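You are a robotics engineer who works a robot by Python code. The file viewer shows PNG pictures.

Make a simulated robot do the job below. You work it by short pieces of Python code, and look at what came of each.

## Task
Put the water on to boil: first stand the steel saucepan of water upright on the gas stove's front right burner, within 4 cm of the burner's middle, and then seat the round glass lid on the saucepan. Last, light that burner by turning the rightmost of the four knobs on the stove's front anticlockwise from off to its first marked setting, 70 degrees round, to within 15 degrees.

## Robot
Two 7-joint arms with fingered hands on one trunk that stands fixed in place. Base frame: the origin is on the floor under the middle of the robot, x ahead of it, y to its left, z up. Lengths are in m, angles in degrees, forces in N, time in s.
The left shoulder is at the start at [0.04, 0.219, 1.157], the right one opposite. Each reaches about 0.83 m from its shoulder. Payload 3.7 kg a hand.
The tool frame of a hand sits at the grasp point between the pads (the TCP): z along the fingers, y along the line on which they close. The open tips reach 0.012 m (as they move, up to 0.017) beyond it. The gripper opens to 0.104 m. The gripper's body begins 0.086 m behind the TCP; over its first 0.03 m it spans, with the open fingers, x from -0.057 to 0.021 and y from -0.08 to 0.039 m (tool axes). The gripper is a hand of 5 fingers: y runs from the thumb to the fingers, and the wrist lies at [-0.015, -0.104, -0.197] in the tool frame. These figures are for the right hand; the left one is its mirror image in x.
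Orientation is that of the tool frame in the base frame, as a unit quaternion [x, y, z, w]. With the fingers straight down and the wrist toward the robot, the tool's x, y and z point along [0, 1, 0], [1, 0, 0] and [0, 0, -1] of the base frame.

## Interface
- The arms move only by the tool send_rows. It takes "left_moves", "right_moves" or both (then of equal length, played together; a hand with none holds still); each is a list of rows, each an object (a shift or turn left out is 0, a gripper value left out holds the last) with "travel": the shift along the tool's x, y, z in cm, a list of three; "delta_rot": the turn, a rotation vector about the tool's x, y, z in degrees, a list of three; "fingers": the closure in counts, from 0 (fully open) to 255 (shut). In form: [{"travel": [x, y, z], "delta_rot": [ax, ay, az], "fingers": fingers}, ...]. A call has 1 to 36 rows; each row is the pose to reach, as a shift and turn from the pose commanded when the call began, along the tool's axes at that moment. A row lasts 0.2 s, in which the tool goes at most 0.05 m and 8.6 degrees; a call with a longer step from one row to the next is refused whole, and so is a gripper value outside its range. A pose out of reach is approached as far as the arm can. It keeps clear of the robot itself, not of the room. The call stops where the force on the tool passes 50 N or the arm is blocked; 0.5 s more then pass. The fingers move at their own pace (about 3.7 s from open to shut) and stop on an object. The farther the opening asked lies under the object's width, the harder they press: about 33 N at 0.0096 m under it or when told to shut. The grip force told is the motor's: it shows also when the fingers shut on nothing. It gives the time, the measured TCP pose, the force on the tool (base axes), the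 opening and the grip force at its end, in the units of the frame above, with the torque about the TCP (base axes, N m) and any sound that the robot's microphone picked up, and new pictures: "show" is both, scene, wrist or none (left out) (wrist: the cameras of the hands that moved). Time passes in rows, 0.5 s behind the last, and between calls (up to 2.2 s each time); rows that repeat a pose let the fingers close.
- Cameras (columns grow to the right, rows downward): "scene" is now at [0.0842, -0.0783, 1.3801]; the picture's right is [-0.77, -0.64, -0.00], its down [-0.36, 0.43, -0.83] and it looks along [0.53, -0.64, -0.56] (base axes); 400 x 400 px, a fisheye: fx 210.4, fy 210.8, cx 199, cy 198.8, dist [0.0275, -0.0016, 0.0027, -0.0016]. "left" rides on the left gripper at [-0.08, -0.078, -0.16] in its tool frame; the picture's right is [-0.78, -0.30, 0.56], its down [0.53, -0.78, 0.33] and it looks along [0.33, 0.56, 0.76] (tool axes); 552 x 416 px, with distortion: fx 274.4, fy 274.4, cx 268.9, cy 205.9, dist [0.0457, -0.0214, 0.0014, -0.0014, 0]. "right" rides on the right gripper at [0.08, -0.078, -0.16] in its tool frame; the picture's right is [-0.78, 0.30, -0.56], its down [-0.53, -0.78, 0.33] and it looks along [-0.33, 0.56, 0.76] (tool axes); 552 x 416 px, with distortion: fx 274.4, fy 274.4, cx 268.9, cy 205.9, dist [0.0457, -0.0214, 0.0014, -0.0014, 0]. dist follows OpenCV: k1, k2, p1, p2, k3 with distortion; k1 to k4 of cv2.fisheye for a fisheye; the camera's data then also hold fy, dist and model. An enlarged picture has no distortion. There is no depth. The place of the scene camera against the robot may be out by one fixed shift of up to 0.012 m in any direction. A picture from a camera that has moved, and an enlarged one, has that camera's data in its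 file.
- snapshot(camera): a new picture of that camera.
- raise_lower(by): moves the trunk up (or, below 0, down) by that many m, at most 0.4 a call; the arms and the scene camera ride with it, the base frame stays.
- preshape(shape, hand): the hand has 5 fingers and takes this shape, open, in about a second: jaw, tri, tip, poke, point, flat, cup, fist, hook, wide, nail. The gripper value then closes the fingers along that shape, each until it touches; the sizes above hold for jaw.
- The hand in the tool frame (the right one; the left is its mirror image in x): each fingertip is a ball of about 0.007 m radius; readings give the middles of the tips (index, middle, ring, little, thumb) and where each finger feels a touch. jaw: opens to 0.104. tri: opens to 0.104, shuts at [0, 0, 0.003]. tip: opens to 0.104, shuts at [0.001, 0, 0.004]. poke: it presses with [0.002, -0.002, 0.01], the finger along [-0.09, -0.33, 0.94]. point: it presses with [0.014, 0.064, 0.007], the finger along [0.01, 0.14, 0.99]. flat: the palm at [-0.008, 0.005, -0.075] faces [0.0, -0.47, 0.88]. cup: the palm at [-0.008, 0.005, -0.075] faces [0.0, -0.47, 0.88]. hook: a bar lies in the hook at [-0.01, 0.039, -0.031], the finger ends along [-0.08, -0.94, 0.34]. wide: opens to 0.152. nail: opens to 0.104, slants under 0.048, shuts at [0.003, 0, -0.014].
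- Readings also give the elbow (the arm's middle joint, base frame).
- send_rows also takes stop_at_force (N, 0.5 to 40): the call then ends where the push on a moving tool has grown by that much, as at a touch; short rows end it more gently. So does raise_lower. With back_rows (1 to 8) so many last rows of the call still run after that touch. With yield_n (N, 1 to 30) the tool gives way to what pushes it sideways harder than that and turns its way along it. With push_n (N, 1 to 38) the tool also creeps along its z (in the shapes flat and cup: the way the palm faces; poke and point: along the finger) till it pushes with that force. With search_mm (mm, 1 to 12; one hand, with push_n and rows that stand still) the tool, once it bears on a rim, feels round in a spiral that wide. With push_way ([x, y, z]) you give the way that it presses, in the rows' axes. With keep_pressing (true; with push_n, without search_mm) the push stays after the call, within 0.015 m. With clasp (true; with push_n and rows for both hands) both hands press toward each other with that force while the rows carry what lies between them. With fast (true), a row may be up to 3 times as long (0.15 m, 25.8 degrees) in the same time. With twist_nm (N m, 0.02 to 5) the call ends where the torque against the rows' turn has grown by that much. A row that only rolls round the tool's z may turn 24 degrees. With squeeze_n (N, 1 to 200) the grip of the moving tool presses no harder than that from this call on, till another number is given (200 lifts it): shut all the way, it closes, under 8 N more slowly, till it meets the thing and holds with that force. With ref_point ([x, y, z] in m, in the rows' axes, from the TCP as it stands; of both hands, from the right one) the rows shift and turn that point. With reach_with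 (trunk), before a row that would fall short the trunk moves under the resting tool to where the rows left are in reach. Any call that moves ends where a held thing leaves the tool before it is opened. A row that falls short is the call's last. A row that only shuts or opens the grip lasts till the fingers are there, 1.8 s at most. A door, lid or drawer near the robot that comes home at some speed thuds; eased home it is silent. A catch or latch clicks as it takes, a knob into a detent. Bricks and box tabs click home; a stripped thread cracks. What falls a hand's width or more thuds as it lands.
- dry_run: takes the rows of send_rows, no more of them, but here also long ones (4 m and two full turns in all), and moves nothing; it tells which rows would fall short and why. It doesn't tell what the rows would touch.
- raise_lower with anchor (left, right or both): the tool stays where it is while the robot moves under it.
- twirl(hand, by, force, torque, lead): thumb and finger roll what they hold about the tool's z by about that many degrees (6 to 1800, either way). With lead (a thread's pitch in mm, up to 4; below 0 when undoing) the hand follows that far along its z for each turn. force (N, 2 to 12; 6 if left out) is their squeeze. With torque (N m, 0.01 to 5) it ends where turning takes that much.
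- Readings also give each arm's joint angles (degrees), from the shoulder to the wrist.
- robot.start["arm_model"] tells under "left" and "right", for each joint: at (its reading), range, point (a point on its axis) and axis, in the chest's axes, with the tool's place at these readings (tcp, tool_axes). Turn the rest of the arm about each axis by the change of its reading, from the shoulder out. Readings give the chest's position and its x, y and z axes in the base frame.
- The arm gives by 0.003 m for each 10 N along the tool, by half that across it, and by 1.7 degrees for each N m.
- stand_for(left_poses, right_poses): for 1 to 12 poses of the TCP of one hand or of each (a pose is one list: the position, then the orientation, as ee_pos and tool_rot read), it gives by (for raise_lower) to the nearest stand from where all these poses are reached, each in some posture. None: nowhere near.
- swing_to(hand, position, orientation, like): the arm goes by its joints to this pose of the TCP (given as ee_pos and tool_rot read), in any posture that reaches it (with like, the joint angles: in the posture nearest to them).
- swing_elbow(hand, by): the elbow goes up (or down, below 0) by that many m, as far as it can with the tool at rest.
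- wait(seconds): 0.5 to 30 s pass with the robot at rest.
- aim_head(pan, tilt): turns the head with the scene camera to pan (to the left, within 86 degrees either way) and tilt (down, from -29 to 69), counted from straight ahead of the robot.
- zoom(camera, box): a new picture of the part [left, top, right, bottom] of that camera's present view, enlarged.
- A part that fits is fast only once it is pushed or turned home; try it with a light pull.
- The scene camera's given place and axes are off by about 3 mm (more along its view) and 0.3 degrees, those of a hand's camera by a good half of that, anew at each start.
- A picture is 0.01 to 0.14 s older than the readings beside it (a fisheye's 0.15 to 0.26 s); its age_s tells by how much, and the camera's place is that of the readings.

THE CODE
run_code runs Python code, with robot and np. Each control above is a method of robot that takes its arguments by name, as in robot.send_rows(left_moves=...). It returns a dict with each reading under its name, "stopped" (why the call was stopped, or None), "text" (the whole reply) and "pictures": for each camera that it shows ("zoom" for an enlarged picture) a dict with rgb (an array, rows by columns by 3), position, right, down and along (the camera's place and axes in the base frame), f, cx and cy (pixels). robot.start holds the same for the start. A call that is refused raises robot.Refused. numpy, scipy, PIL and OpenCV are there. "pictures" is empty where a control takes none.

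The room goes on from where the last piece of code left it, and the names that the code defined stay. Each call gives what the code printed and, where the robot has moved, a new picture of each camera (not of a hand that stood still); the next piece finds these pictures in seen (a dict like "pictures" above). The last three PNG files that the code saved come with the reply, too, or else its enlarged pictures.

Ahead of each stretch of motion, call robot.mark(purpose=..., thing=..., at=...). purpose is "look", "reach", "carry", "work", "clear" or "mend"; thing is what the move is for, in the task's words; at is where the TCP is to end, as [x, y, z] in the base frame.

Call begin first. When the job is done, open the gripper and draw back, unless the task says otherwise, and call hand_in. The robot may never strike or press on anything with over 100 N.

Request:
begin()

```text
The code runs in /workdir/runs/start0.
time_s: 0.0
left_ee_pos: [0.4274, -0.0008, 1.1763]
left_tool_rot: [0.706, 0.708, 0.0, -0.001]
left_contact_force: [-0.8, 0.2, 0.6]
left_wrist_torque: [0.0, 0.02, 0.0]
left_finger_gap: 0.1038
left_grasp_force: 0.0
left_shape: jaw
left_fingertips: [[-0.0059, 0.0584, 0.0029], [0.0113, 0.0593, 0.0038], [0.0286, 0.0607, -0.0007], [0.043, 0.0569, -0.0179], [0.0, -0.0588, 0.0021]]
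left_joint angles: [113.1, 17.3, -73.1, 103.6, 79.7, -105.1, 83.1]
left_elbow: [0.321, 0.2953, 1.2861]
right_ee_pos: [0.294, -0.3912, 1.2011]
right_tool_rot: [0.707, 0.707, -0.001, 0.0]
right_contact_force: [-1.3, 0.5, 0.7]
right_wrist_torque: [-0.03, -0.03, -0.02]
right_finger_gap: 0.1035
right_grasp_force: 0.1
right_shape: jaw
right_fingertips: [[0.0063, 0.0581, 0.0037], [-0.0105, 0.059, 0.0039], [-0.0278, 0.0586, -0.0003], [-0.0426, 0.0574, -0.0189], [0.0, -0.0586, 0.0023]]
right_joint angles: [49.4, 93.9, 6.6, 120.2, 103.1, -104.4, 31.7]
right_elbow: [0.0354, -0.533, 1.1888]
trunk travel left (down, up): [-0.394, 0.077]
chest position: [0.0015, -0.002, 1.1578]
chest axes: [[1.0, 0.0, -0.001], [0.0, 1.0, 0.0018], [0.001, -0.0018, 1.0]]
head pan, tilt: [-50.3, 34.1]
at 0 s; pictures: scene, right, left
```

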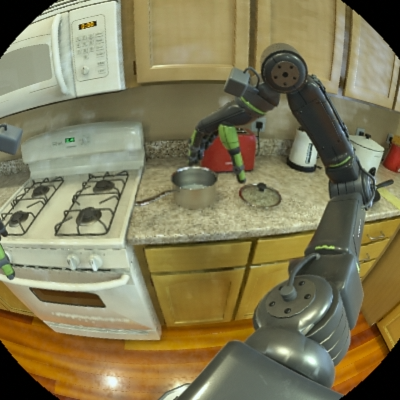

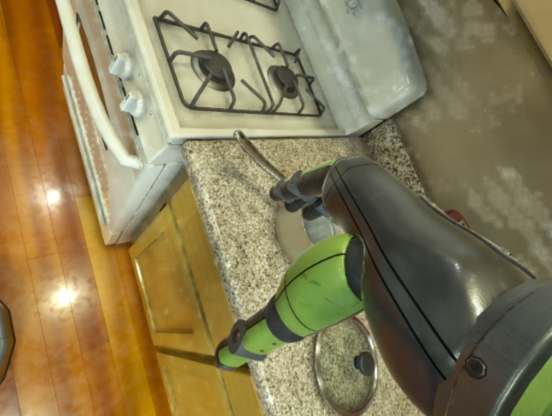

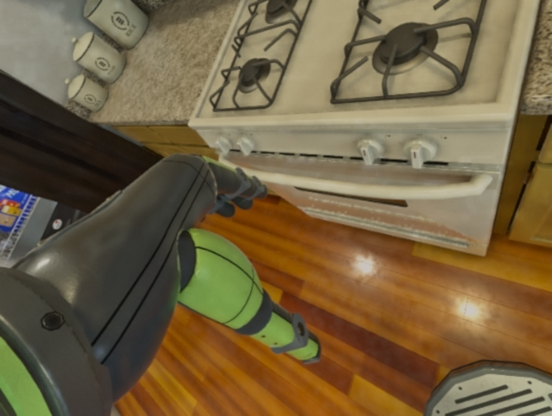

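```python
import json
s=robot.start
for k,v in s.items():
    if k not in('pictures','text'): print(k, v)
for c,p in s['pictures'].items():
    print(c,{k:v for k,v in p.items() if k!='rgb'})
z1=robot.zoom(camera='scene',box=[125,145,225,245])
z2=robot.zoom(camera='scene',box=[225,160,295,230])
z3=robot.zoom(camera='scene',box=[30,160,150,280])
for z in (z1,z2,z3):
    p=z['pictures']['zoom']; print({k:v for k,v in p.items() if k!='rgb'},p['rgb'].shape)
```

```text
stopped None
time_s 0.0
left_ee_pos [0.4274, -0.0008, 1.1763]
left_tool_rot [0.706, 0.708, 0.0, -0.001]
left_contact_force [-0.8, 0.2, 0.6]
left_wrist_torque [0.0, 0.02, 0.0]
left_finger_gap 0.1038
left_grasp_force 0.0
left_shape jaw
left_fingertips [[-0.0059, 0.0584, 0.0029], [0.0113, 0.0593, 0.0038], [0.0286, 0.0607, -0.0007], [0.043, 0.0569, -0.0179], [0.0, -0.0588, 0.0021]]
left_joint angles [113.1, 17.3, -73.1, 103.6, 79.7, -105.1, 83.1]
left_elbow [0.321, 0.2953, 1.2861]
right_ee_pos [0.294, -0.3912, 1.2011]
right_tool_rot [0.707, 0.707, -0.001, 0.0]
right_contact_force [-1.3, 0.5, 0.7]
right_wrist_torque [-0.03, -0.03, -0.02]
right_finger_gap 0.1035
right_grasp_force 0.1
right_shape jaw
right_fingertips [[0.0063, 0.0581, 0.0037], [-0.0105, 0.059, 0.0039], [-0.0278, 0.0586, -0.0003], [-0.0426, 0.0574, -0.0189], [0.0, -0.0586, 0.0023]]
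right_joint angles [49.4, 93.9, 6.6, 120.2, 103.1, -104.4, 31.7]
right_elbow [0.0354, -0.533, 1.1888]
trunk travel left (down, up) [-0.394, 0.077]
chest position [0.0015, -0.002, 1.1578]
chest axes [[1.0, 0.0, -0.001], [0.0, 1.0, 0.0018], [0.001, -0.0018, 1.0]]
head pan, tilt [-50.3, 34.1]
arm_model {'left': {'at': [113.06, 17.29, -73.12, 103.58, 79.68, -105.11, 83.08], 'range': [[-66.0, 170.0], [-23.0, 147.0], [-147.0, 147.0], [2.0, 144.0], [-164.0, 164.0], [-115.0, 115.0], [-172.0, 172.0]], 'point': [[0.0389, 0.1528, 0.0003], [0.0389, 0.2213, 0.0002], [0.1224, 0.2496, 0.0358], [0.3204, 0.2975, 0.1265], [0.3323, 0.2093, 0.162], [0.3198, 0.0187, 0.2181], [0.3529, 0.0186, 0.1742]], 'axis': [[0.0, -1.0, 0.0018], [-0.3925, 0.0017, 0.9197], [-0.8782, -0.2979, -0.3743], [0.455, -0.2787, -0.8457], [0.0626, 0.9574, -0.2819], [-0.7924, -0.124, -0.5973], [-0.6021, 0.0022, 0.7984]], 'slides': [False, False, False, False, False, False, False], 'tcp': [0.4243, 0.0031, 0.021], 'tool_axes': [[-0.0015, 1.0, -0.0039], [1.0, 0.0015, 0.0004], [0.0004, -0.0039, -1.0]]}, 'right': {'at': [49.44, 93.86, 6.57, 120.22, 103.11, -104.44, 31.66], 'range': [[-66.0, 170.0], [-23.0, 147.0], [-147.0, 147.0], [2.0, 144.0], [-164.0, 164.0], [-115.0, 115.0], [-172.0, 172.0]], 'point': [[0.0389, -0.1485, 0.0009], [0.0389, -0.217, 0.001], [0.034, -0.3119, 0.0054], [0.0338, -0.5333, 0.0321], [0.0862, -0.5026, 0.1062], [0.1874, -0.401, 0.2444], [0.2205, -0.4012, 0.2004]], 'axis': [[0.0, -1.0, 0.0018], [-0.6495, -0.0014, -0.7604], [-0.0512, -0.9976, 0.0456], [-0.828, 0.0679, 0.5566], [0.5083, 0.5102, 0.6938], [0.4185, -0.8504, 0.3188], [0.6022, -0.0029, -0.7983]], 'slides': [False, False, False, False, False, False, False], 'tcp': [0.2919, -0.3867, 0.0471], 'tool_axes': [[0.0007, 1.0, -0.0031], [1.0, -0.0007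, 0.0005], [0.0005, -0.0031, -1.0]]}}
scene {'position': array([ 0.0842, -0.0783,  1.3801]), 'right': array([-7.698e-01, -6.383e-01, -4.000e-04]), 'down': array([-0.3589,  0.4333, -0.8267]), 'along': array([ 0.5278, -0.6362, -0.5627]), 'f': 210.4, 'cx': 199.0, 'cy': 198.8, 'fy': 210.8, 'dist': array([ 0.0275, -0.0016,  0.0027, -0.0016]), 'model': 'fisheye', 'age_s': 0.201}
right {'position': array([ 0.2171, -0.3121,  1.3625]), 'right': array([ 0.296 , -0.7762,  0.5566]), 'down': array([-0.7778, -0.5341, -0.3313]), 'along': array([ 0.5545, -0.3349, -0.7619]), 'f': 274.4, 'cx': 268.9, 'cy': 205.9, 'fy': 274.4, 'dist': array([ 0.0457, -0.0214,  0.0014, -0.0014,  0.    ]), 'model': 'radial', 'age_s': 0.039}
left {'position': array([ 0.3483, -0.0822,  1.3371]), 'right': array([-0.2951, -0.7769, -0.5562]), 'down': array([-0.7778,  0.5334, -0.3325]), 'along': array([ 0.5551,  0.3346, -0.7616]), 'f': 274.4, 'cx': 268.9, 'cy': 205.9, 'fy': 274.4, 'dist': array([ 0.0457, -0.0214,  0.0014, -0.0014,  0.    ]), 'model': 'radial', 'age_s': 0.043}
{'position': array([ 0.0842, -0.0783,  1.3801]), 'right': array([-7.698e-01, -6.383e-01, -4.000e-04]), 'down': array([-0.3589,  0.4333, -0.8267]), 'along': array([ 0.5278, -0.6362, -0.5627]), 'f': 796.2, 'cx': 298.1, 'cy': 215.6, 'age_s': 0.201} (400, 400, 3)
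{'position': array([ 0.0842, -0.0783,  1.3801]), 'right': array([-7.698e-01, -6.383e-01, -4.000e-04]), 'down': array([-0.3589,  0.4333, -0.8267]), 'along': array([ 0.5278, -0.6362, -0.5627]), 'f': 1083.3, 'cx': -134.7, 'cy': 221.0, 'age_s': 0.201} (400, 400, 3)
{'position': array([ 0.0842, -0.0783,  1.3801]), 'right': array([-7.698e-01, -6.383e-01, -4.000e-04]), 'down': array([-0.3589,  0.4333, -0.8267]), 'along': array([ 0.5278, -0.6362, -0.5627]), 'f': 477.7, 'cx': 513.2, 'cy': 132.6, 'age_s': 0.201} (400, 400, 3)
at 0 s; pictures: 002_zoom.png, 003_zoom.png, 004_zoom.png
```

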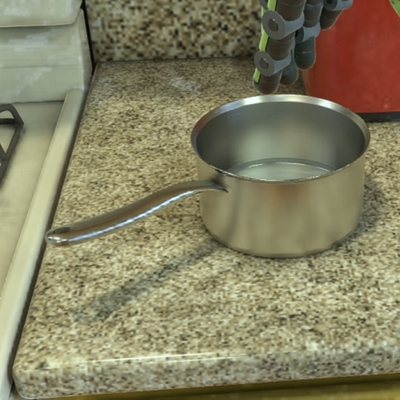

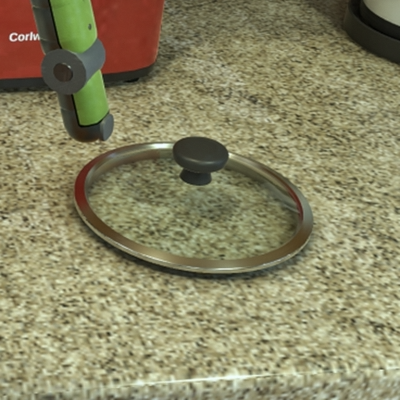

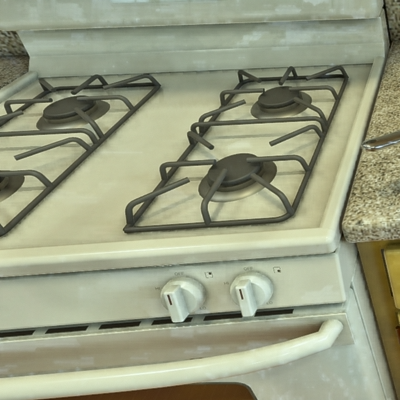

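```python
import cv2
from PIL import Image, ImageDraw
from scipy.spatial.transform import Rotation as Rot, Slerp
from scipy.optimize import least_squares
np.set_printoptions(precision=4,suppress=True)
def Z(cam,box):
    p=robot.zoom(camera=cam,box=box)['pictures']['zoom']; return p
def ray(p,u,v):
    if 'dist' in p and p.get('model'):
        K=np.array([[p['f'],0,p['cx']],[0,p['fy'],p['cy']],[0,0,1.]])
        pt=np.array([[[u,v]]],float)
        if p['model']=='fisheye': x,y=cv2.fisheye.undistortPoints(pt,K,np.array(p['dist'],float))[0,0]
        else: x,y=cv2.undistortPoints(pt,K,np.array(p['dist'],float))[0,0]
    else:
        x,y=(u-p['cx'])/p['f'],(v-p['cy'])/p['f']
    d=x*np.array(p['right'])+y*np.array(p['down'])+np.array(p['along'])
    return np.array(p['position']),d/np.linalg.norm(d)
def proj(p,P):
    P=np.atleast_2d(np.array(P,float))
    C=(P-np.array(p['position']))@np.array([p['right'],p['down'],p['along']]).T
    if 'dist' in p and p.get('model'):
        K=np.array([[p['f'],0,p['cx']],[0,p['fy'],p['cy']],[0,0,1.]])
        if p['model']=='fisheye': return cv2.fisheye.projectPoints(C[None],np.zeros(3),np.zeros(3),K,np.array(p['dist'],float))[0][0]
        return cv2.projectPoints(C,np.zeros(3),np.zeros(3),K,np.array(p['dist'],float))[0][:,0]
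    return np.c_[C[:,0]/C[:,2]*p['f']+p['cx'],C[:,1]/C[:,2]*p['f']+p['cy']]
def tri(*obs):
    A=np.zeros((3,3));b=np.zeros(3);rs=[]
    for p,u,v in obs:
        o,d=ray(p,u,v);M=np.eye(3)-np.outer(d,d);A+=M;b+=M@o;rs.append((o,M))
    X=np.linalg.solve(A,b)
    return X,[round(float(np.linalg.norm(M@(X-o))),4) for o,M in rs]
def onz(p,u,v,z):
    o,d=ray(p,u,v);return o+d*(z-o[2])/d[2]
def save(p,name,scale=2,pts=None,lines=None,grid=False):
    im=Image.fromarray(np.array(p['rgb']).astype(np.uint8))
    im=im.resize((int(im.width*scale),int(im.height*scale)),Image.BICUBIC)
    d=ImageDraw.Draw(im)
    f=lambda q:((q[0]+.5)*scale-.5,(q[1]+.5)*scale-.5)
    if pts is not None:
        for q in proj(p,pts):
            x,y=f(q);d.ellipse([x-2,y-2,x+2,y+2],outline=(255,0,0))
    if lines is not None:
        for i,L in enumerate(lines):
            d.line([f(q) for q in proj(p,L)],fill=[(255,0,0),(0,255,255),(255,0,255),(0,0,255),(255,255,0)][i%5],width=1)
    im.save(name)
S_pan,S_lid,S_st=[z['pictures']['zoom'] for z in (z1,z2,z3)]
R_b=Z('right',[145,5,305,125])
L_b=Z('left',[325,0,485,120])
S_b=Z('scene',[50,180,120,250])
```

```text
at 0 s; pictures: 005_zoom.png, 006_zoom.png, 007_zoom.png
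```

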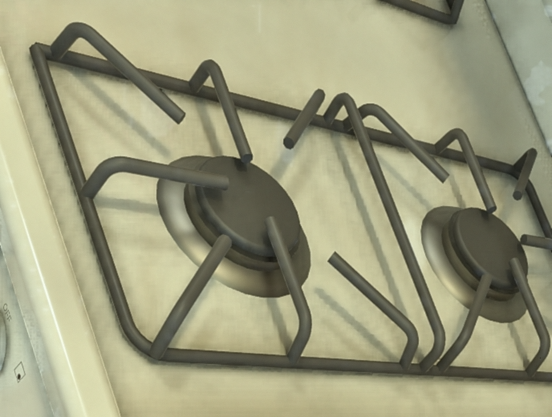

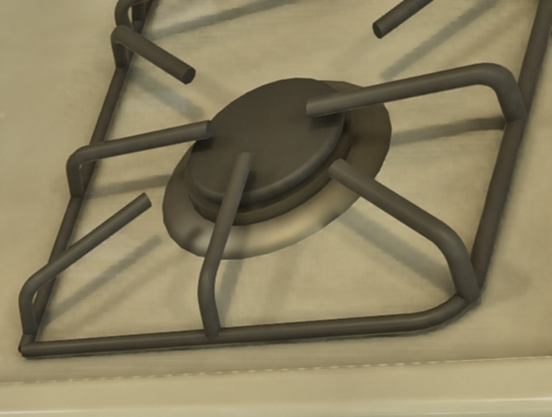

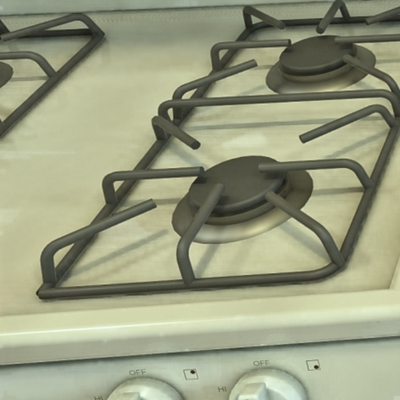

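```python
pts={'A':[(181,117),(146,200),(153,204)],'B':[(247,160),(209,129),(202,172)],'C':[(289,145),(190,76),(196,145)],'D':[(333,258),(378,30),(303,138)],'E':[(272,220),(309,108),(261,167)],'F':[(225,239),(336,167),(269,196)],'G':[(226,183),(244,156),(218,187)],'corner':[(36,48),(23,350),(41,294)],'cap':[(250,207),(266,140),(238,183)]}
G={}
for k,v in pts.items():
    X,e=tri((R_b,*v[0]),(L_b,*v[1]),(S_b,*v[2]));G[k]=X;print(k,X,e, tri((R_b,*v[0]),(L_b,*v[1]))[0])
R_k=Z('right',[80,45,186,125])
L_k=Z('left',[350,115,450,190])
S_k=Z('scene',[60,238,110,288])
```

```text
A [ 0.8054 -0.1959  0.9238] [0.0008, 0.0047, 0.0053] [ 0.7971 -0.1984  0.9311]
B [ 0.8187 -0.2411  0.9231] [0.0011, 0.0046, 0.0056] [ 0.8116 -0.2433  0.9289]
C [ 0.8631 -0.2551  0.9233] [0.0014, 0.0045, 0.0056] [ 0.856  -0.2572  0.9285]
D [ 0.7963 -0.3212  0.9248] [0.0016, 0.0037, 0.0051] [ 0.7919 -0.3228  0.9281]
E [ 0.7824 -0.276   0.9257] [0.0014, 0.0041, 0.0054] [ 0.7767 -0.2778  0.9307]
F [ 0.7363 -0.2613  0.9273] [0.0012, 0.0047, 0.0059] [ 0.7303 -0.2634  0.9331]
G [ 0.7833 -0.2406  0.9252] [0.0014, 0.0051, 0.0062] [ 0.7763 -0.243   0.9312]
corner [ 0.8037 -0.1024  0.8932] [0.0005, 0.0043, 0.0044] [ 0.7946 -0.1061  0.9015]
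cap [ 0.7985 -0.2591  0.9105] [0.0013, 0.0047, 0.0059] [ 0.7917 -0.2611  0.9164]
at 0 s; pictures: 008_zoom.png, 009_zoom.png, 010_zoom.png
```

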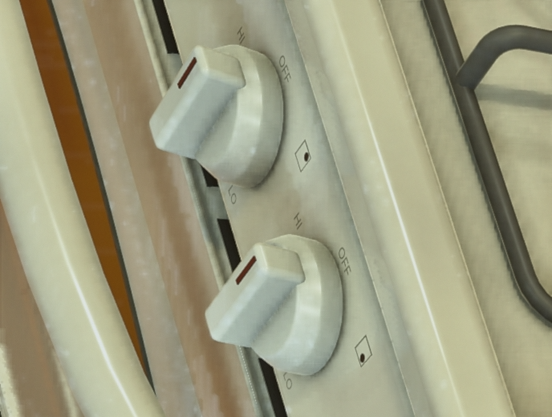

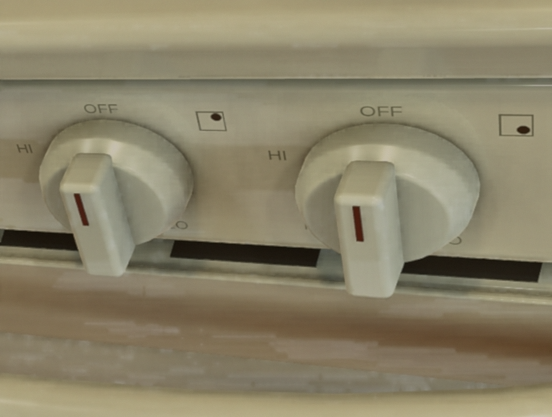

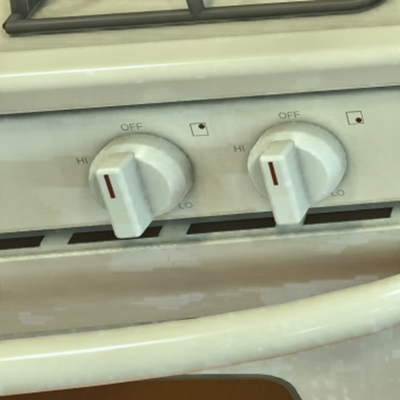

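```python
R_h=Z('right',[215,115,321,195])
R_p=Z('right',[230,160,390,280])
R_l=Z('right',[280,306,426,416])
```

```text
at 0 s; pictures: 011_zoom.png, 012_zoom.png, 013_zoom.png
```

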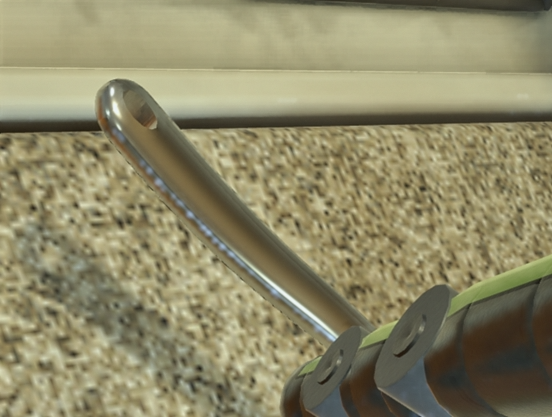

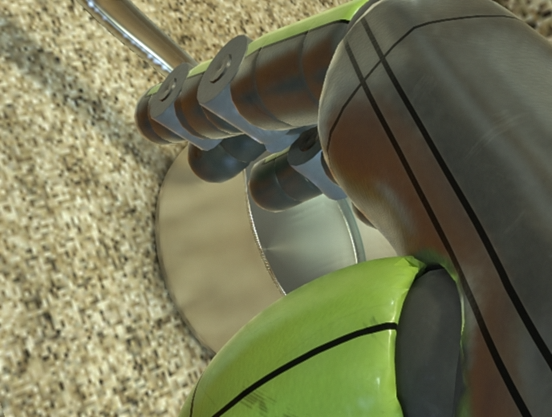

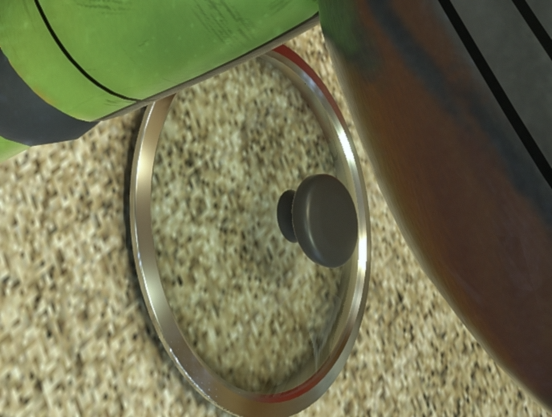

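```python
kp={'r_top':[(254,257),(356,206),(270,162)],'r_bot':[(238,284),(360,241),(275,185)],'r_dot':[(362,358),(523,130),(358,120)],'r_off':[(344,261),(381,111),(289,115)],'r_hi':[(298,220),(278,155),(239,148)],
'l_top':[(196,57),(77,193),(107,175)],'l_bot':[(179,87),(85,225),(112,198)],'l_dot':[(306,156),(215,117),(202,126)],'l_off':[(284,69),(101,108),(131,127)],'l_hi':[(241,35),(25,148),(82,160)]}
obs={}
for k,v in pts.items(): obs[k]=[('r',R_b,*v[0]),('l',L_b,*v[1]),('s',S_b,*v[2])]
for k,v in kp.items(): obs[k]=[('r',R_k,*v[0]),('l',L_k,*v[1]),('s',S_k,*v[2])]
def corr(p,c):
    q=dict(p);A=np.array([p['right'],p['down'],p['along']]).T
    q['position']=np.array(p['position'])+A@c[:3]
    A2=A@Rot.from_rotvec(c[3:]).as_matrix()
    q['right'],q['down'],q['along']=A2.T
    return q
def bundle(obs):
    keys=list(obs)
    X0=np.array([tri(*[o[1:] for o in obs[k]])[0] for k in keys])
    sig=np.r_[[.0018]*3,[np.radians(.18)]*3,[.0018]*3,[np.radians(.18)]*3,[.007]*3,[np.radians(.3)]*3]
    def res(x):
        C={'r':x[:6],'l':x[6:12],'s':x[12:18]};X=x[18:].reshape(-1,3);r=[x[:18]/sig]
        for k,P in zip(keys,X):
            for c,p,u,v in obs[k]: r.append((proj(corr(p,C[c]),P)[0]-[u,v])/1.5)
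        return np.concatenate(r)
    o=least_squares(res,np.r_[np.zeros(18),X0.ravel()],loss='soft_l1')
    x=o.x
    return {'r':x[:6],'l':x[6:12],'s':x[12:18]},dict(zip(keys,x[18:].reshape(-1,3))),o.fun
CC,XX,rr=bundle(obs)
for c in CC: print(c,CC[c][:3],np.degrees(CC[c][3:]))
for k in XX: print(k,XX[k])
print(np.round(rr,1))
S_h=Z('scene',[130,175,180,225])
S_p=Z('scene',[165,158,223,216])
S_l=Z('scene',[235,170,285,220])
save(S_h,'a.png',2);save(S_p,'b.png',2);save(S_l,'c.png',2)
```

```text
r [ 0.0002 -0.0003  0.0005] [ 0.0257  0.0508 -0.0469]
l [-0.0002  0.0007 -0.    ] [-0.01   -0.0043  0.0214]
s [ 0.0059 -0.0054  0.0005] [-0.083   0.1434  0.143 ]
A [ 0.798  -0.1983  0.93  ]
B [ 0.8123 -0.2433  0.9285]
C [ 0.8563 -0.2571  0.9284]
D [ 0.7922 -0.3229  0.928 ]
E [ 0.7769 -0.2778  0.9302]
F [ 0.731  -0.2633  0.9323]
G [ 0.7771 -0.2429  0.9306]
corner [ 0.7953 -0.1059  0.9006]
cap [ 0.7924 -0.2611  0.9158]
r_top [ 0.6103 -0.166   0.8661]
r_bot [ 0.6088 -0.1635  0.8486]
r_dot [ 0.6056 -0.2149  0.8597]
r_off [ 0.6338 -0.1889  0.8672]
r_hi [ 0.6533 -0.1619  0.8476]
l_top [ 0.6735 -0.1033  0.8662]
l_bot [ 0.6722 -0.1     0.8486]
l_dot [ 0.6694 -0.1524  0.8635]
l_off [ 0.697  -0.1258  0.8669]
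l_hi [ 0.7169 -0.0989  0.8469]
[ 0.1 -0.2  0.3  0.1  0.3 -0.3 -0.1  0.4 -0.  -0.1 -0.   0.1  0.8 -0.8
  0.1 -0.3  0.5  0.5 -0.2  0.3 -0.   0.  -0.2 -0.5  0.3 -0.3  0.1  0.2
  0.1  0.   0.2 -0.3  0.  -0.   0.2  0.5  0.   0.   0.1 -0.3 -0.4  1.
 -0.6  0.5 -0.1 -0.7 -0.2  0.3 -0.1  0.1 -0.2  0.1  0.2 -0.6  0.3 -0.5
 -0.1  0.6  1.  -0.3 -0.2  0.2  0.1 -0.3 -0.3 -0.  -0.  -0.1 -0.1  0.1
  0.3 -0.2  0.3 -0.   0.1  0.4 -0.2 -0.2 -0.  -0.3 -0.1 -0.1  0.9  0.2
  0.2 -0.3  0.   0.1  0.2  0.2  0.1 -0.   0.   0.1 -0.1 -0.1 -0.2  0.1
 -0.  -0.1 -0.1 -0.  -0.4  0.9 -0.  -0.2 -0.9 -0.7  0.  -0.2 -0.1 -0.1
  0.4  0.3  0.   0.1  0.3 -0.2 -0.7  0.3  0.1 -0.1 -0.1  0.3  0.2 -0.2
 -0.  -0.   0.1 -0.1 -0.   0.1]
at 0 s; pictures: a.png, b.png, c.png
```

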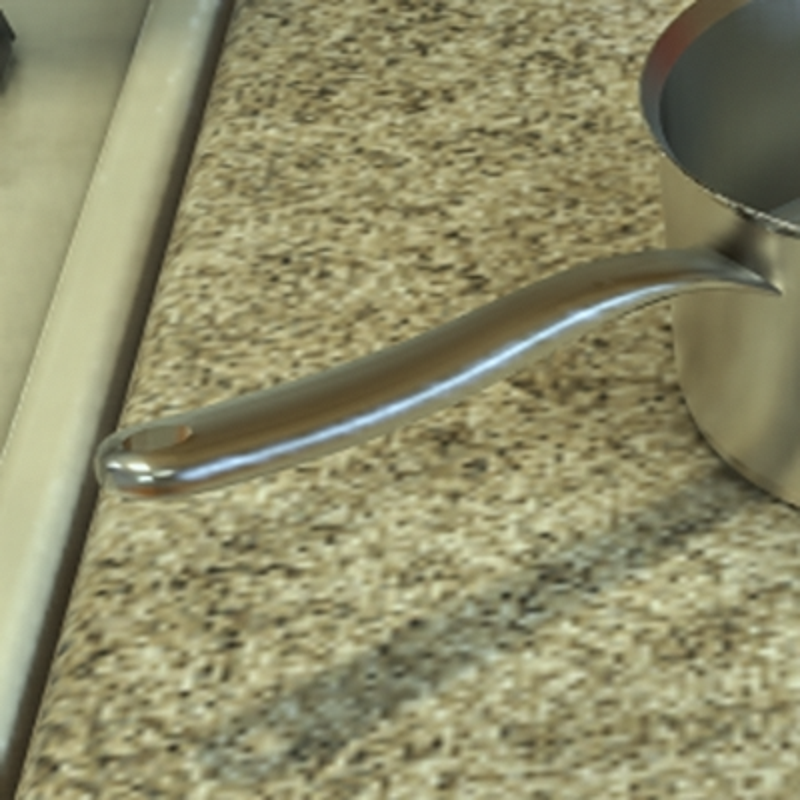

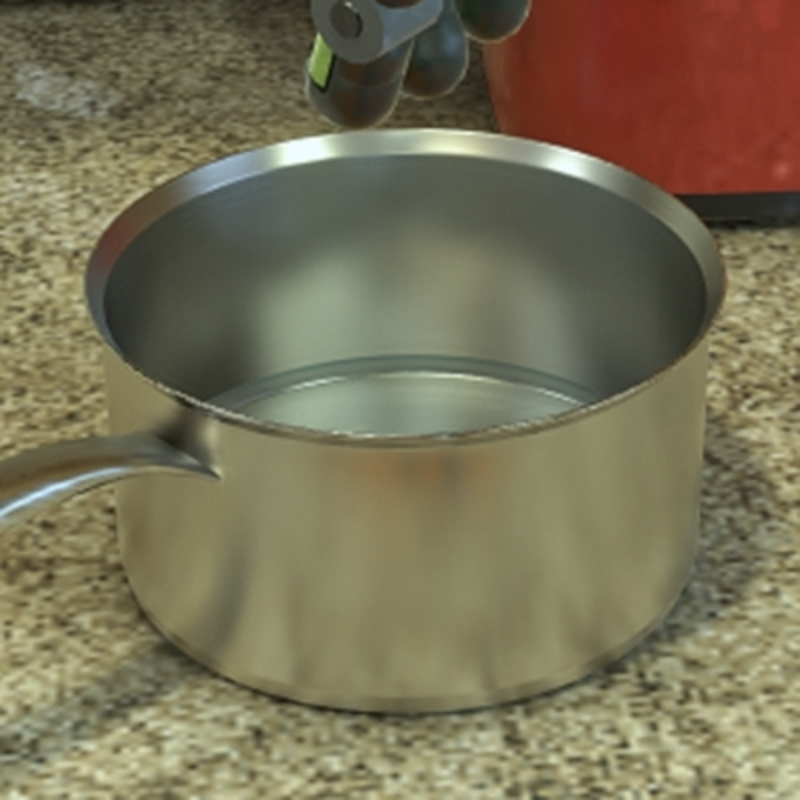

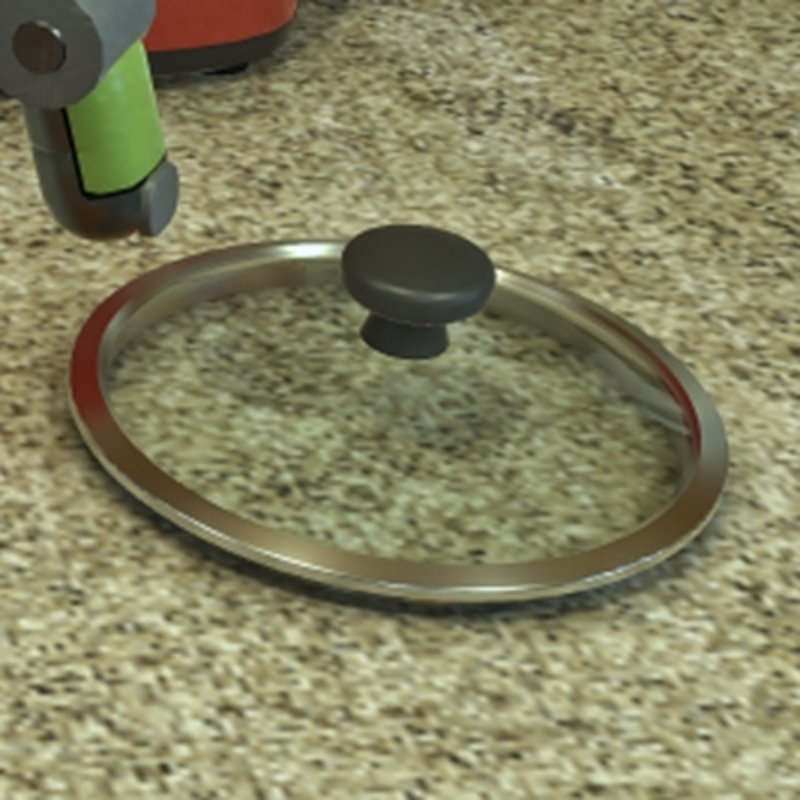

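```python
cs=lambda p:corr(p,CC['s']); cr=lambda p:corr(p,CC['r']); cl=lambda p:corr(p,CC['l'])
def half(L,s=2): return [((u+.5)/s-.5,(v+.5)/s-.5) for u,v in L]
def circ(c,r,n=360):
    t=np.linspace(0,2*np.pi,n+1);return np.c_[c[0]+r*np.cos(t),c[1]+r*np.sin(t),np.full(n+1,c[2])]
def d2poly(Q,q):
    a=Q[:-1];b=Q[1:];ab=b-a;t=np.clip(((q-a)*ab).sum(1)/(ab*ab).sum(1),0,1);d=a+t[:,None]*ab-q
    n=np.linalg.norm(d,axis=1);i=n.argmin();return n[i]*np.sign(ab[i,0]*d[i,1]-ab[i,1]*d[i,0])
def fitcirc(views,x0,fix={}):
    def full(x):
        x=np.array(x)
        for k,v in fix.items():x[k]=v
        return x
    def res(x):
        x=full(x);r=[]
        for p,L in views:
            Q=proj(p,circ(x[:3],x[3]))
            r+= [d2poly(Q,np.array(q)) for q in L]
        return np.array(r)
    o=least_squares(res,x0,x_scale=0.01);return full(o.x),np.round(o.fun,1)
rimS=half([(86,285),(110,222),(200,164),(300,137),(420,128),(520,138),(620,167),(700,220),(726,272),(700,338),(600,408),(500,434),(390,443),(280,433),(180,401),(110,347)])
rimR=[(246,180),(250,220),(265,260),(283,293)]
rim,e=fitcirc([(cs(S_p),rimS),(cr(R_p),rimR)],[.52,-.58,1.0,.09]);print('rim',rim,e)
botS=half([(140,606),(190,657),(270,695),(400,713),(520,698),(620,657),(680,600)])
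botR=[(156,230),(163,275),(185,322),(210,352),(163,185)]
bot,e=fitcirc([(cs(S_p),botS),(cr(R_p),botR)],[.52,-.58,.9,.085]);print('bot',bot,e)
bot2,e=fitcirc([(cs(S_p),botS),(cr(R_p),botR)],[.52,-.58,.9,.085],{0:rim[0],1:rim[1]});print('bot',bot2,e)
lidS=half([(69,380),(90,312),(160,266),(240,244),(310,239),(520,271),(600,303),(680,364),(728,460),(700,535),(620,582),(480,603),(340,587),(200,534),(110,465)])
lidR=[(131,200),(140,130),(140,280),(165,345),(210,400),(310,405),(350,350),(370,240),(355,150),(320,80)]
lid,e=fitcirc([(cs(S_l),lidS),(cr(R_l),lidR)],[.3,-.75,.92,.09]);print('lid',lid,e)
knS=half([(342,265),(360,236),(410,224),(460,236),(495,275)])
kn=tri((cs(S_l),*half([(419,273)])[0]),(cr(R_l),325,221));print('knob mid',kn)
print('knob top',tri((cs(S_l),*half([(420,260)])[0]),(cr(R_l),332,219)))
print('stem',tri((cs(S_l),*half([(405,335)])[0]),(cr(R_l),294,217)))
print('knob dia', 93/R_l['f']*((kn[0]-R_l['position'])@R_l['along']), np.linalg.norm(onz(cs(S_l),171,133,kn[0][2])-onz(cs(S_l),247.5,140,kn[0][2])))
print('handle hole end',tri((cs(S_h),*half([(193,431)])[0]),(cr(R_h),156,127)))
print('handle hole mid',tri((cs(S_h),*half([(158,438)])[0]),(cr(R_h),141,108)))
print('handle tip',tri((cs(S_h),*half([(103,470)])[0]),(cr(R_h),107,86)))
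```

```text
rim [ 0.5465 -0.6197  1.0006  0.0904] [ 2.1 -0.9 -1.4 -1.1 -0.9 -0.4 -0.1  0.2  0.5  2.2 -0.6 -0.8 -1.4 -1.8
 -1.   1.5  2.  -0.8 -0.4 -1. ]
bot [ 0.5458 -0.6197  0.9091  0.0845] [-0.5 -0.4 -0.7  0.   0.8  1.   0.4  0.6 -0.3 -0.9 -1.6  1.6]
bot [ 0.5465 -0.6197  0.9088  0.0845] [ 0.3  0.3 -0.3  0.1  0.7  0.6 -0.4  0.7 -0.4 -1.3 -2.2  1.9]
lid [ 0.3361 -0.7957  0.9176  0.0921] [ 1.1 -1.3 -1.1 -1.4 -0.9 -0.7 -1.   1.8  4.2  0.7 -1.2 -2.1 -2.2 -0.7
  0.9  0.7  1.   0.1  0.1 -0.2 -2.4 -1.1 -0.3  1.   2.5]
knob mid (array([ 0.334 , -0.7914,  0.9639]), [0.0011, 0.0011])
knob top (array([ 0.3356, -0.7939,  0.9662]), [0.0008, 0.0008])
stem (array([ 0.3348, -0.7932,  0.9427]), [0.0014, 0.0014])
knob dia 0.04671201357423235 0.04075946211509061
handle hole end (array([ 0.569 , -0.3802,  1.0047]), [0.0003, 0.0003])
handle hole mid (array([ 0.5703, -0.3723,  1.0065]), [0.0001, 0.0001])
handle tip (array([ 0.5716, -0.359 ,  1.0043]), [0.0004, 0.0004])
at 0 s; pictures: none, as the robot has not moved
```

```python
S_hand=Z('scene',[175,90,275,190])
S_f=Z('scene',[180,115,235,170])
R_f=Z('right',[255,140,375,230])
save(S_hand,'a.png',2);save(S_f,'b.png',2);save(R_f,'c.png',1.5)
```

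```text
at 0 s; pictures: a.png, b.png, c.png
```

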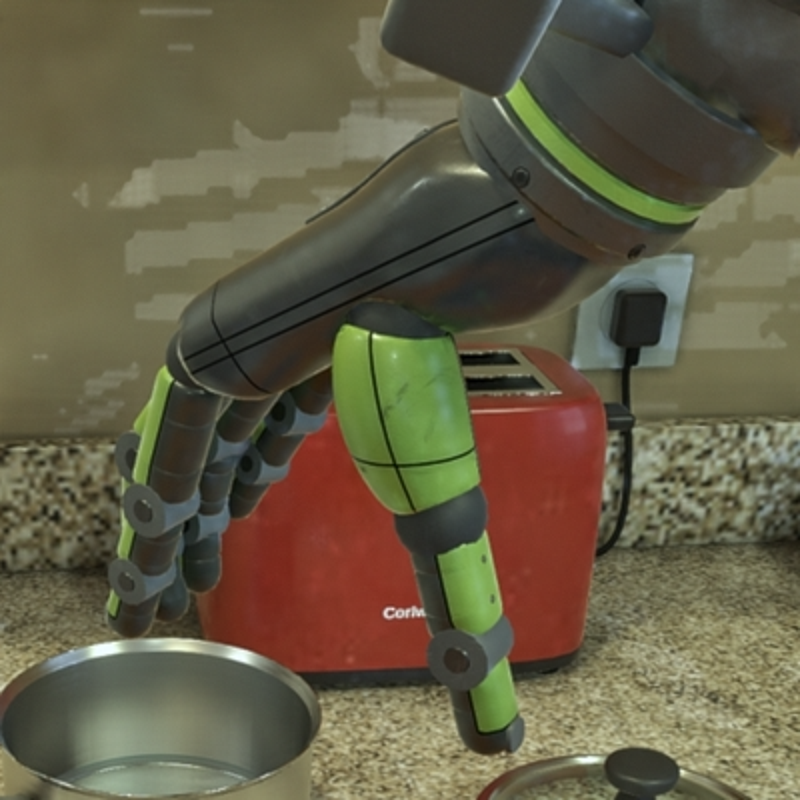

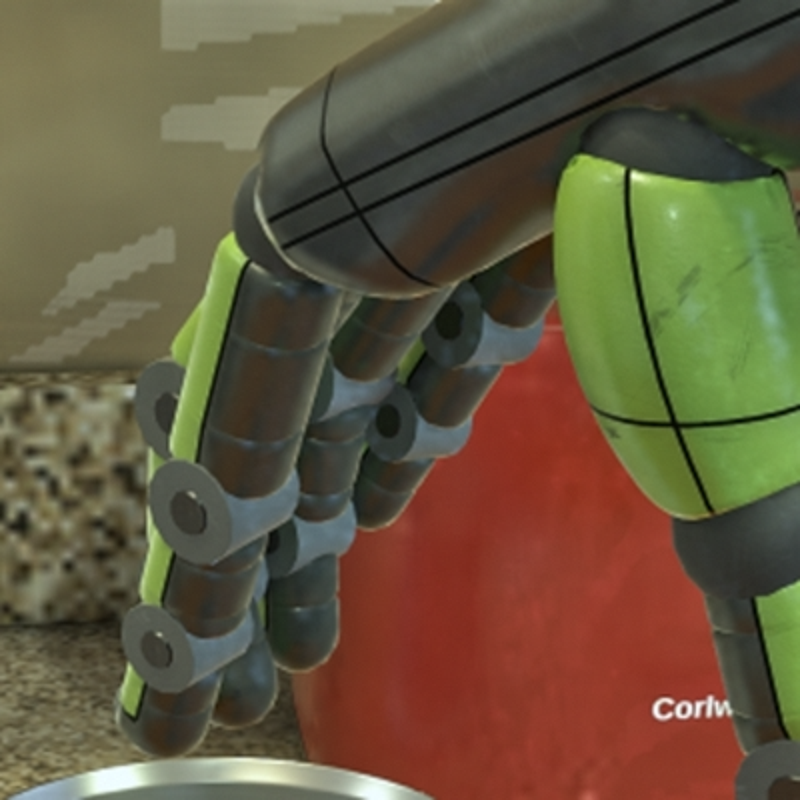

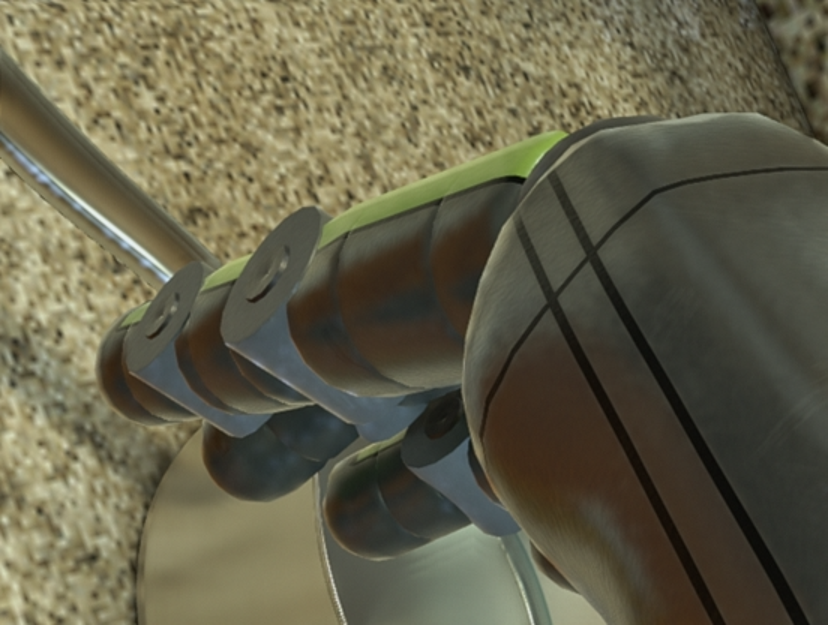

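```python
P0=np.array(s['right_ee_pos']);R0=Rot.from_quat(s['right_tool_rot']).as_matrix()
def onplane(p,u,v,P,n):
    o,d=ray(p,u,v);return o+d*((np.array(P)-o)@n)/(d@n)
tl=lambda X:R0.T@(X-P0)
print('PIP',tl(tri((cs(S_f),*half([(187,512)])[0]),(cr(R_f),*half([(263,273)],1.5)[0]))[0]))
print('DIP',tl(tri((cs(S_f),*half([(155,650)])[0]),(cr(R_f),*half([(160,316)],1.5)[0]))[0]))
for n,q,x in [('tip',(163,715),.006),('mcp',(290,220),.014),('palm edge',(400,297),.018),('palm2',(550,230),.018),('back',(270,120),.018)]:
    print(n,tl(onplane(cs(S_f),*half([q])[0],P0+R0[:,0]*x,R0[:,0])))
for n,q,x in [('thumbbase',(395,330),.018),('tmcp',(440,515),.012),('tip',(457,660),.014),('ttip',(488,725),.0),('heel',(520,325),.0)]:
    print(n,tl(onplane(cs(S_hand),*half([q])[0],P0+R0[:,0]*x,R0[:,0])))
PC=np.array([0.546,-0.6197,0]);hd=np.array([0.5703,-0.3723,0])-PC;hd/=np.linalg.norm(hd);hn=np.array([hd[1],-hd[0],0]);print(hd,np.degrees(np.arctan2(hd[1],hd[0])))
top=[(130,424),(200,408),(300,382),(400,345),(500,299),(600,260),(680,248)]
bt=[(150,497),(230,484),(330,458),(430,418),(530,366),(630,311),(710,289)]
for a,b in zip(half(top),half(bt)):
    m=(np.array(a)+b)/2;X=onplane(cs(S_h),*m,PC,hn);print(round((X-PC)@hd,4),X, np.linalg.norm(np.array(a)-b)/S_h['f']*((X-S_h['position'])@S_h['along']))
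for a,b in [((108,135),(160,105)),((150,190),(200,152)),((205,245),(250,205)),((262,295),(305,258)),((315,338),(352,305))]:
    m=(np.array(a)+b)/2;X=onplane(cr(R_h),*m,PC,hn);print('R',round((X-PC)@hd,4),X, np.linalg.norm(np.array(a)-b)/R_h['f']*((X-R_h['position'])@R_h['along']))
save(cs(S_p),'a.png',2,lines=[circ(rim[:3],rim[3]),circ(bot[:3],bot[3]),circ([rim[0],rim[1],.93],.085)])
save(cs(S_l),'b.png',2,lines=[circ(lid[:3],lid[3]),circ([.335,-.794,.962],.021)])
save(cr(R_l),'c.png',1.5,lines=[circ(lid[:3],lid[3]),circ([.335,-.794,.962],.021)])
```

```text
PIP [ 0.0134  0.0463 -0.0345]
DIP [ 0.0111  0.0553 -0.0099]
tip [0.006  0.0589 0.0036]
mcp [ 0.014   0.0267 -0.0795]
palm edge [ 0.018   0.0053 -0.0744]
palm2 [ 0.018  -0.0173 -0.0867]
back [ 0.018   0.0267 -0.0929]
thumbbase [ 0.018  -0.034  -0.0972]
tmcp [ 0.012  -0.0465 -0.0555]
tip [ 0.014  -0.0563 -0.0213]
ttip [ 0.     -0.0598  0.0017]
heel [ 0.     -0.0552 -0.0981]
[0.0978 0.9952 0.    ] 84.39031594835897
0.2536 [ 0.5708 -0.3674  1.0028] 0.01656168159855961
0.2357 [ 0.569  -0.3852  0.9977] 0.018242619831416406
0.2103 [ 0.5666 -0.4104  0.9922] 0.018730279265787353
0.1831 [ 0.5639 -0.4374  0.9897] 0.018547238192257454
0.1542 [ 0.5611 -0.4663  0.99  ] 0.017661882642539862
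0.1238 [ 0.5581 -0.4965  0.9897] 0.014588300555230164
0.099 [ 0.5557 -0.5212  0.9836] 0.012830299297994625
R 0.2476 [ 0.5702 -0.3733  1.0001] 0.02065674079407209
R 0.2255 [ 0.568  -0.3953  0.9945] 0.022067619580181334
R 0.1988 [ 0.5654 -0.4218  0.9913] 0.02156941375308212
R 0.171 [ 0.5627 -0.4495  0.9903] 0.020661673317411977
R 0.1457 [ 0.5602 -0.4747  0.9897] 0.01831747642545124
at 0 s; pictures: a.png, b.png, c.png
```

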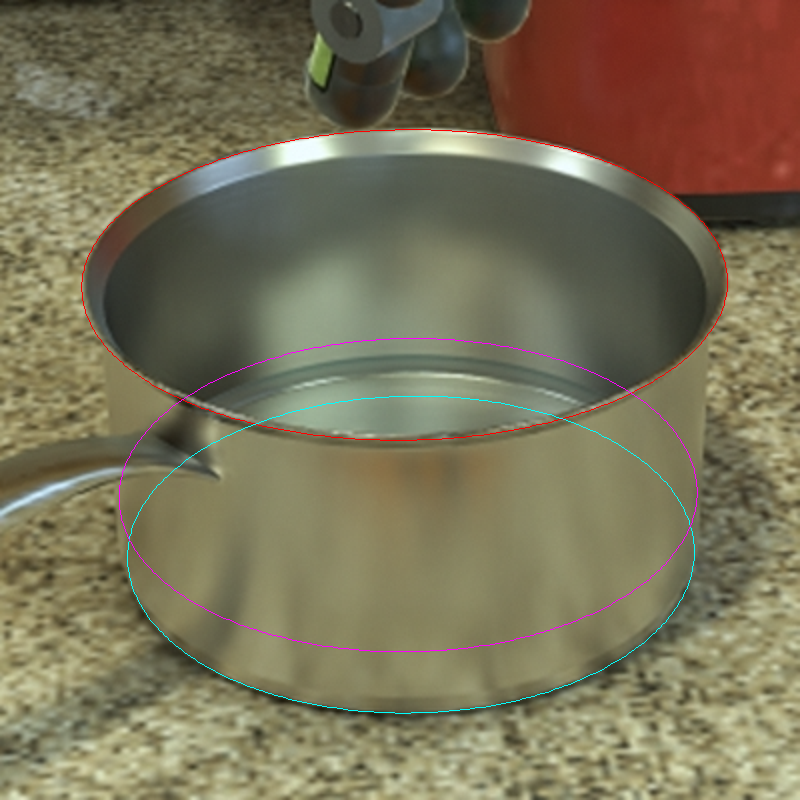

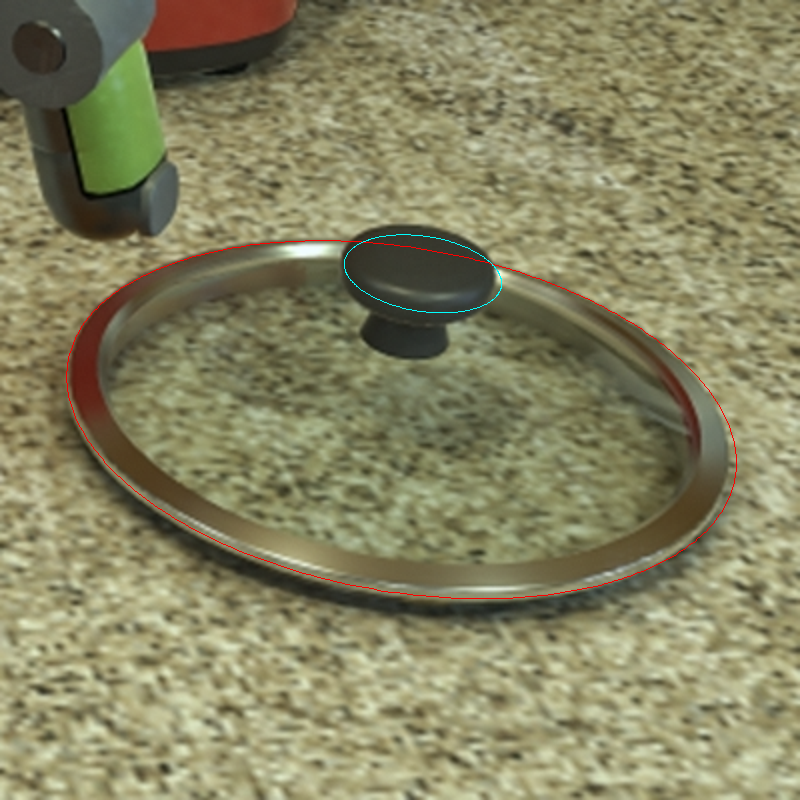

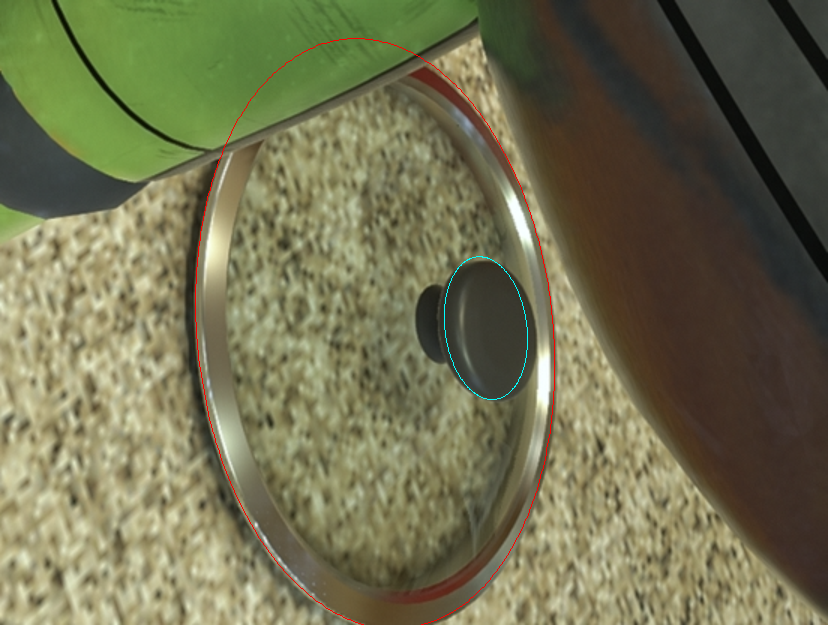

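```python
AM=s['arm_model'];last=dict(s)
def fk(hand,q,rd=None,allpts=False):
    rd=rd or last
    m=AM[hand];R=np.eye(3);t=np.zeros(3);PP=[]
    for i in range(7):
        a=np.array(m['axis'][i]);a=a/np.linalg.norm(a);p=np.array(m['point'][i])
        PP.append(R@p+t)
        Ri=Rot.from_rotvec(a*np.radians(q[i]-m['at'][i])).as_matrix()
        t=R@(p-Ri@p)+t;R=R@Ri
    C=np.array(rd['chest axes']).T;c=np.array(rd['chest position'])
    P=C@(R@np.array(m['tcp'])+t)+c;RR=C@R@np.array(m['tool_axes']).T
    if allpts: return P,RR,np.array([C@x+c for x in PP])
    return P,RR
def ik(hand,P,R,q0,rd=None):
    lo,hi=np.array(AM[hand]['range']).T
    def res(q):
        p,r=fk(hand,q,rd);return np.r_[(p-P)*1000,np.degrees(Rot.from_matrix(R.T@r).as_rotvec())*3,(q-np.array(q0))*0.01]
    o=least_squares(res,np.clip(q0,lo+.1,hi-.1),bounds=(lo,hi));return o.x,np.linalg.norm(o.fun[:6])
def Rz(a):return Rot.from_euler('z',a,degrees=True).as_matrix()
def Rx(a):return Rot.from_euler('x',a,degrees=True).as_matrix()
def Ry(a):return Rot.from_euler('y',a,degrees=True).as_matrix()
DOWN=np.array([[0,1,0],[1,0,0],[0,0,-1.]]).T
def ori(yaw,pitch,roll=0): return Rz(yaw)@Rx(roll)@Ry(-pitch)@DOWN
def pose(hand,rd=None):
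    rd=rd or last
    return np.array(rd[hand+'_ee_pos']),Rot.from_quat(rd[hand+'_tool_rot']).as_matrix()
def rows_from(Pc,Rc,poses,fingers=None):
    out=[]
    for i,(P,R) in enumerate(poses):
        r={'travel':[float(x) for x in Rc.T@(P-Pc)*100],'delta_rot':[float(x) for x in np.degrees(Rot.from_matrix(Rc.T@R).as_rotvec())]}
        if fingers is not None:
            f=fingers[i] if hasattr(fingers,'__len__') else fingers
            if f is not None: r['fingers']=int(round(f))
        out.append(r)
    return out
print(fk('right',s['right_joint angles']))
hb=np.array([0,0.0,-0.064])
BUR=np.array([0.7924,-0.2611,0])
for pitch in (10,20,28):
  q=s['right_joint angles'];PS=[]
  for name,c,ang,z in [('pick',PC,84.4,.99),('pl100',BUR-[.012,0,0],100,1.017),('pl110',BUR-[.012,0,0],110,1.017),('pl90',BUR-[.012,0,0],90,1.017)]:
    R=ori(ang-90,pitch);H=c+0.165*np.array([np.cos(np.radians(ang)),np.sin(np.radians(ang)),0])+[0,0,z]
    P=H-R@hb;q,e=ik('right',P,R,q);print(pitch,name,P,np.round(q),round(e,2),fk('right',q,allpts=True)[2][[3,5]].ravel());PS.append((P,R))
  print(robot.dry_run(right_moves=rows_from(P0,R0,PS))['text'])
S_t=Z('scene',[190,110,330,250])
L_o=Z('left',[330,120,510,255])
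R_o=Z('right',[30,30,230,180])
```

```text
(array([ 0.2935, -0.3889,  1.2041]), array([[ 0.0019,  1.    ,  0.    ],
       [ 1.    , -0.0019, -0.0009],
       [-0.0009,  0.    , -1.    ]]))
10 pick [ 0.5732 -0.4566  0.927 ] [ 35.  60. -22.  89.  51. -60.  17.] 0.0 [ 0.1518 -0.4892  1.0335  0.4353 -0.4581  1.1032]
10 pl100 [ 0.7627 -0.0967  0.954 ] [ 75.   2. -42.  33.  33. -54.  11.] 0.01 [ 0.3515 -0.2191  1.0929  0.6303 -0.1353  1.1302]
10 pl110 [ 0.7344 -0.1022  0.954 ] [ 70.   9. -40.  48.  41. -59.   2.] 0.0 [ 0.3412 -0.2586  1.0636  0.6108 -0.1632  1.1302]
10 pl90 [ 0.7915 -0.0961  0.954 ] [ 84.  -7. -44.   8.  29. -42.  19.] 9.1 [ 0.3531 -0.1643  1.1412  0.6418 -0.1136  1.1254]
right hand would fall short: row 4 (row 4: the arm is stretched; short by 0.013 m and 4.0 degrees; no clear posture reaches the last pose from here; it does with the tool turned by [0.0, -30.0, 0.0] degrees about the base axes; with reach_with the robot looks for a place from which the rows are in reach)
right fingertips at the last pose, as now bent (base frame): [[0.849, -0.089, 0.964], [0.85, -0.106, 0.963], [0.849, -0.123, 0.967], [0.844, -0.138, 0.985], [0.734, -0.095, 0.944]]
20 pick [ 0.5839 -0.4576  0.9299] [ 27.  59. -16.  92.  45. -49.  20.] 0.0 [ 0.1326 -0.4886  1.0175  0.4176 -0.4564  1.0796]
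20 pl100 [ 0.7733 -0.0948  0.9569] [ 68.   5. -37.  44.  24. -48.  16.] 0.01 [ 0.3404 -0.2342  1.0543  0.6128 -0.1383  1.1066]
20 pl110 [ 0.7445 -0.0986  0.9569] [ 63.  11. -37.  56.  36. -51.   4.] 0.0 [ 0.328  -0.2689  1.0326  0.5941 -0.1693  1.1066]
20 pl90 [ 0.8023 -0.0961  0.9569] [ 78.  -4. -43.  19.  19. -39.  27.] 0.01 [ 0.3523 -0.1838  1.1082  0.6367 -0.1111  1.1066]
every row is in reach
right fingertips at the last pose, as now bent (base frame): [[0.858, -0.089, 0.976], [0.859, -0.106, 0.976], [0.857, -0.123, 0.98], [0.849, -0.138, 0.997], [0.747, -0.095, 0.937]]
28 pick [ 0.592  -0.4584  0.9335] [ 20.  55.  -8.  94.  39. -42.  20.] 0.01 [ 0.1213 -0.4786  0.9938  0.4066 -0.4553  1.0587]
28 pl100 [ 0.7813 -0.0934  0.9605] [ 62.   4. -31.  49.  16. -41.  16.] 0.0 [ 0.3295 -0.2324  1.0269  0.6019 -0.1403  1.0857]
28 pl110 [ 0.7522 -0.0958  0.9605] [ 59.  11. -32.  59.  32. -43.   3.] 0.0 [ 0.3167 -0.2681  1.0091  0.5837 -0.1731  1.0857]
28 pl90 [ 0.8104 -0.0961  0.9605] [ 71.  -2. -36.  30.   3. -36.  33.] 0.01 [ 0.3452 -0.1964  1.0709  0.6256 -0.1111  1.0857]
every row is in reach
right fingertips at the last pose, as now bent (base frame): [[0.863, -0.089, 0.988], [0.864, -0.106, 0.987], [0.862, -0.123, 0.991], [0.852, -0.138, 1.007], [0.759, -0.095, 0.934]]
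at 0 s; pictures: scene, 023_zoom.png, 024_zoom.png, 025_zoom.png
```

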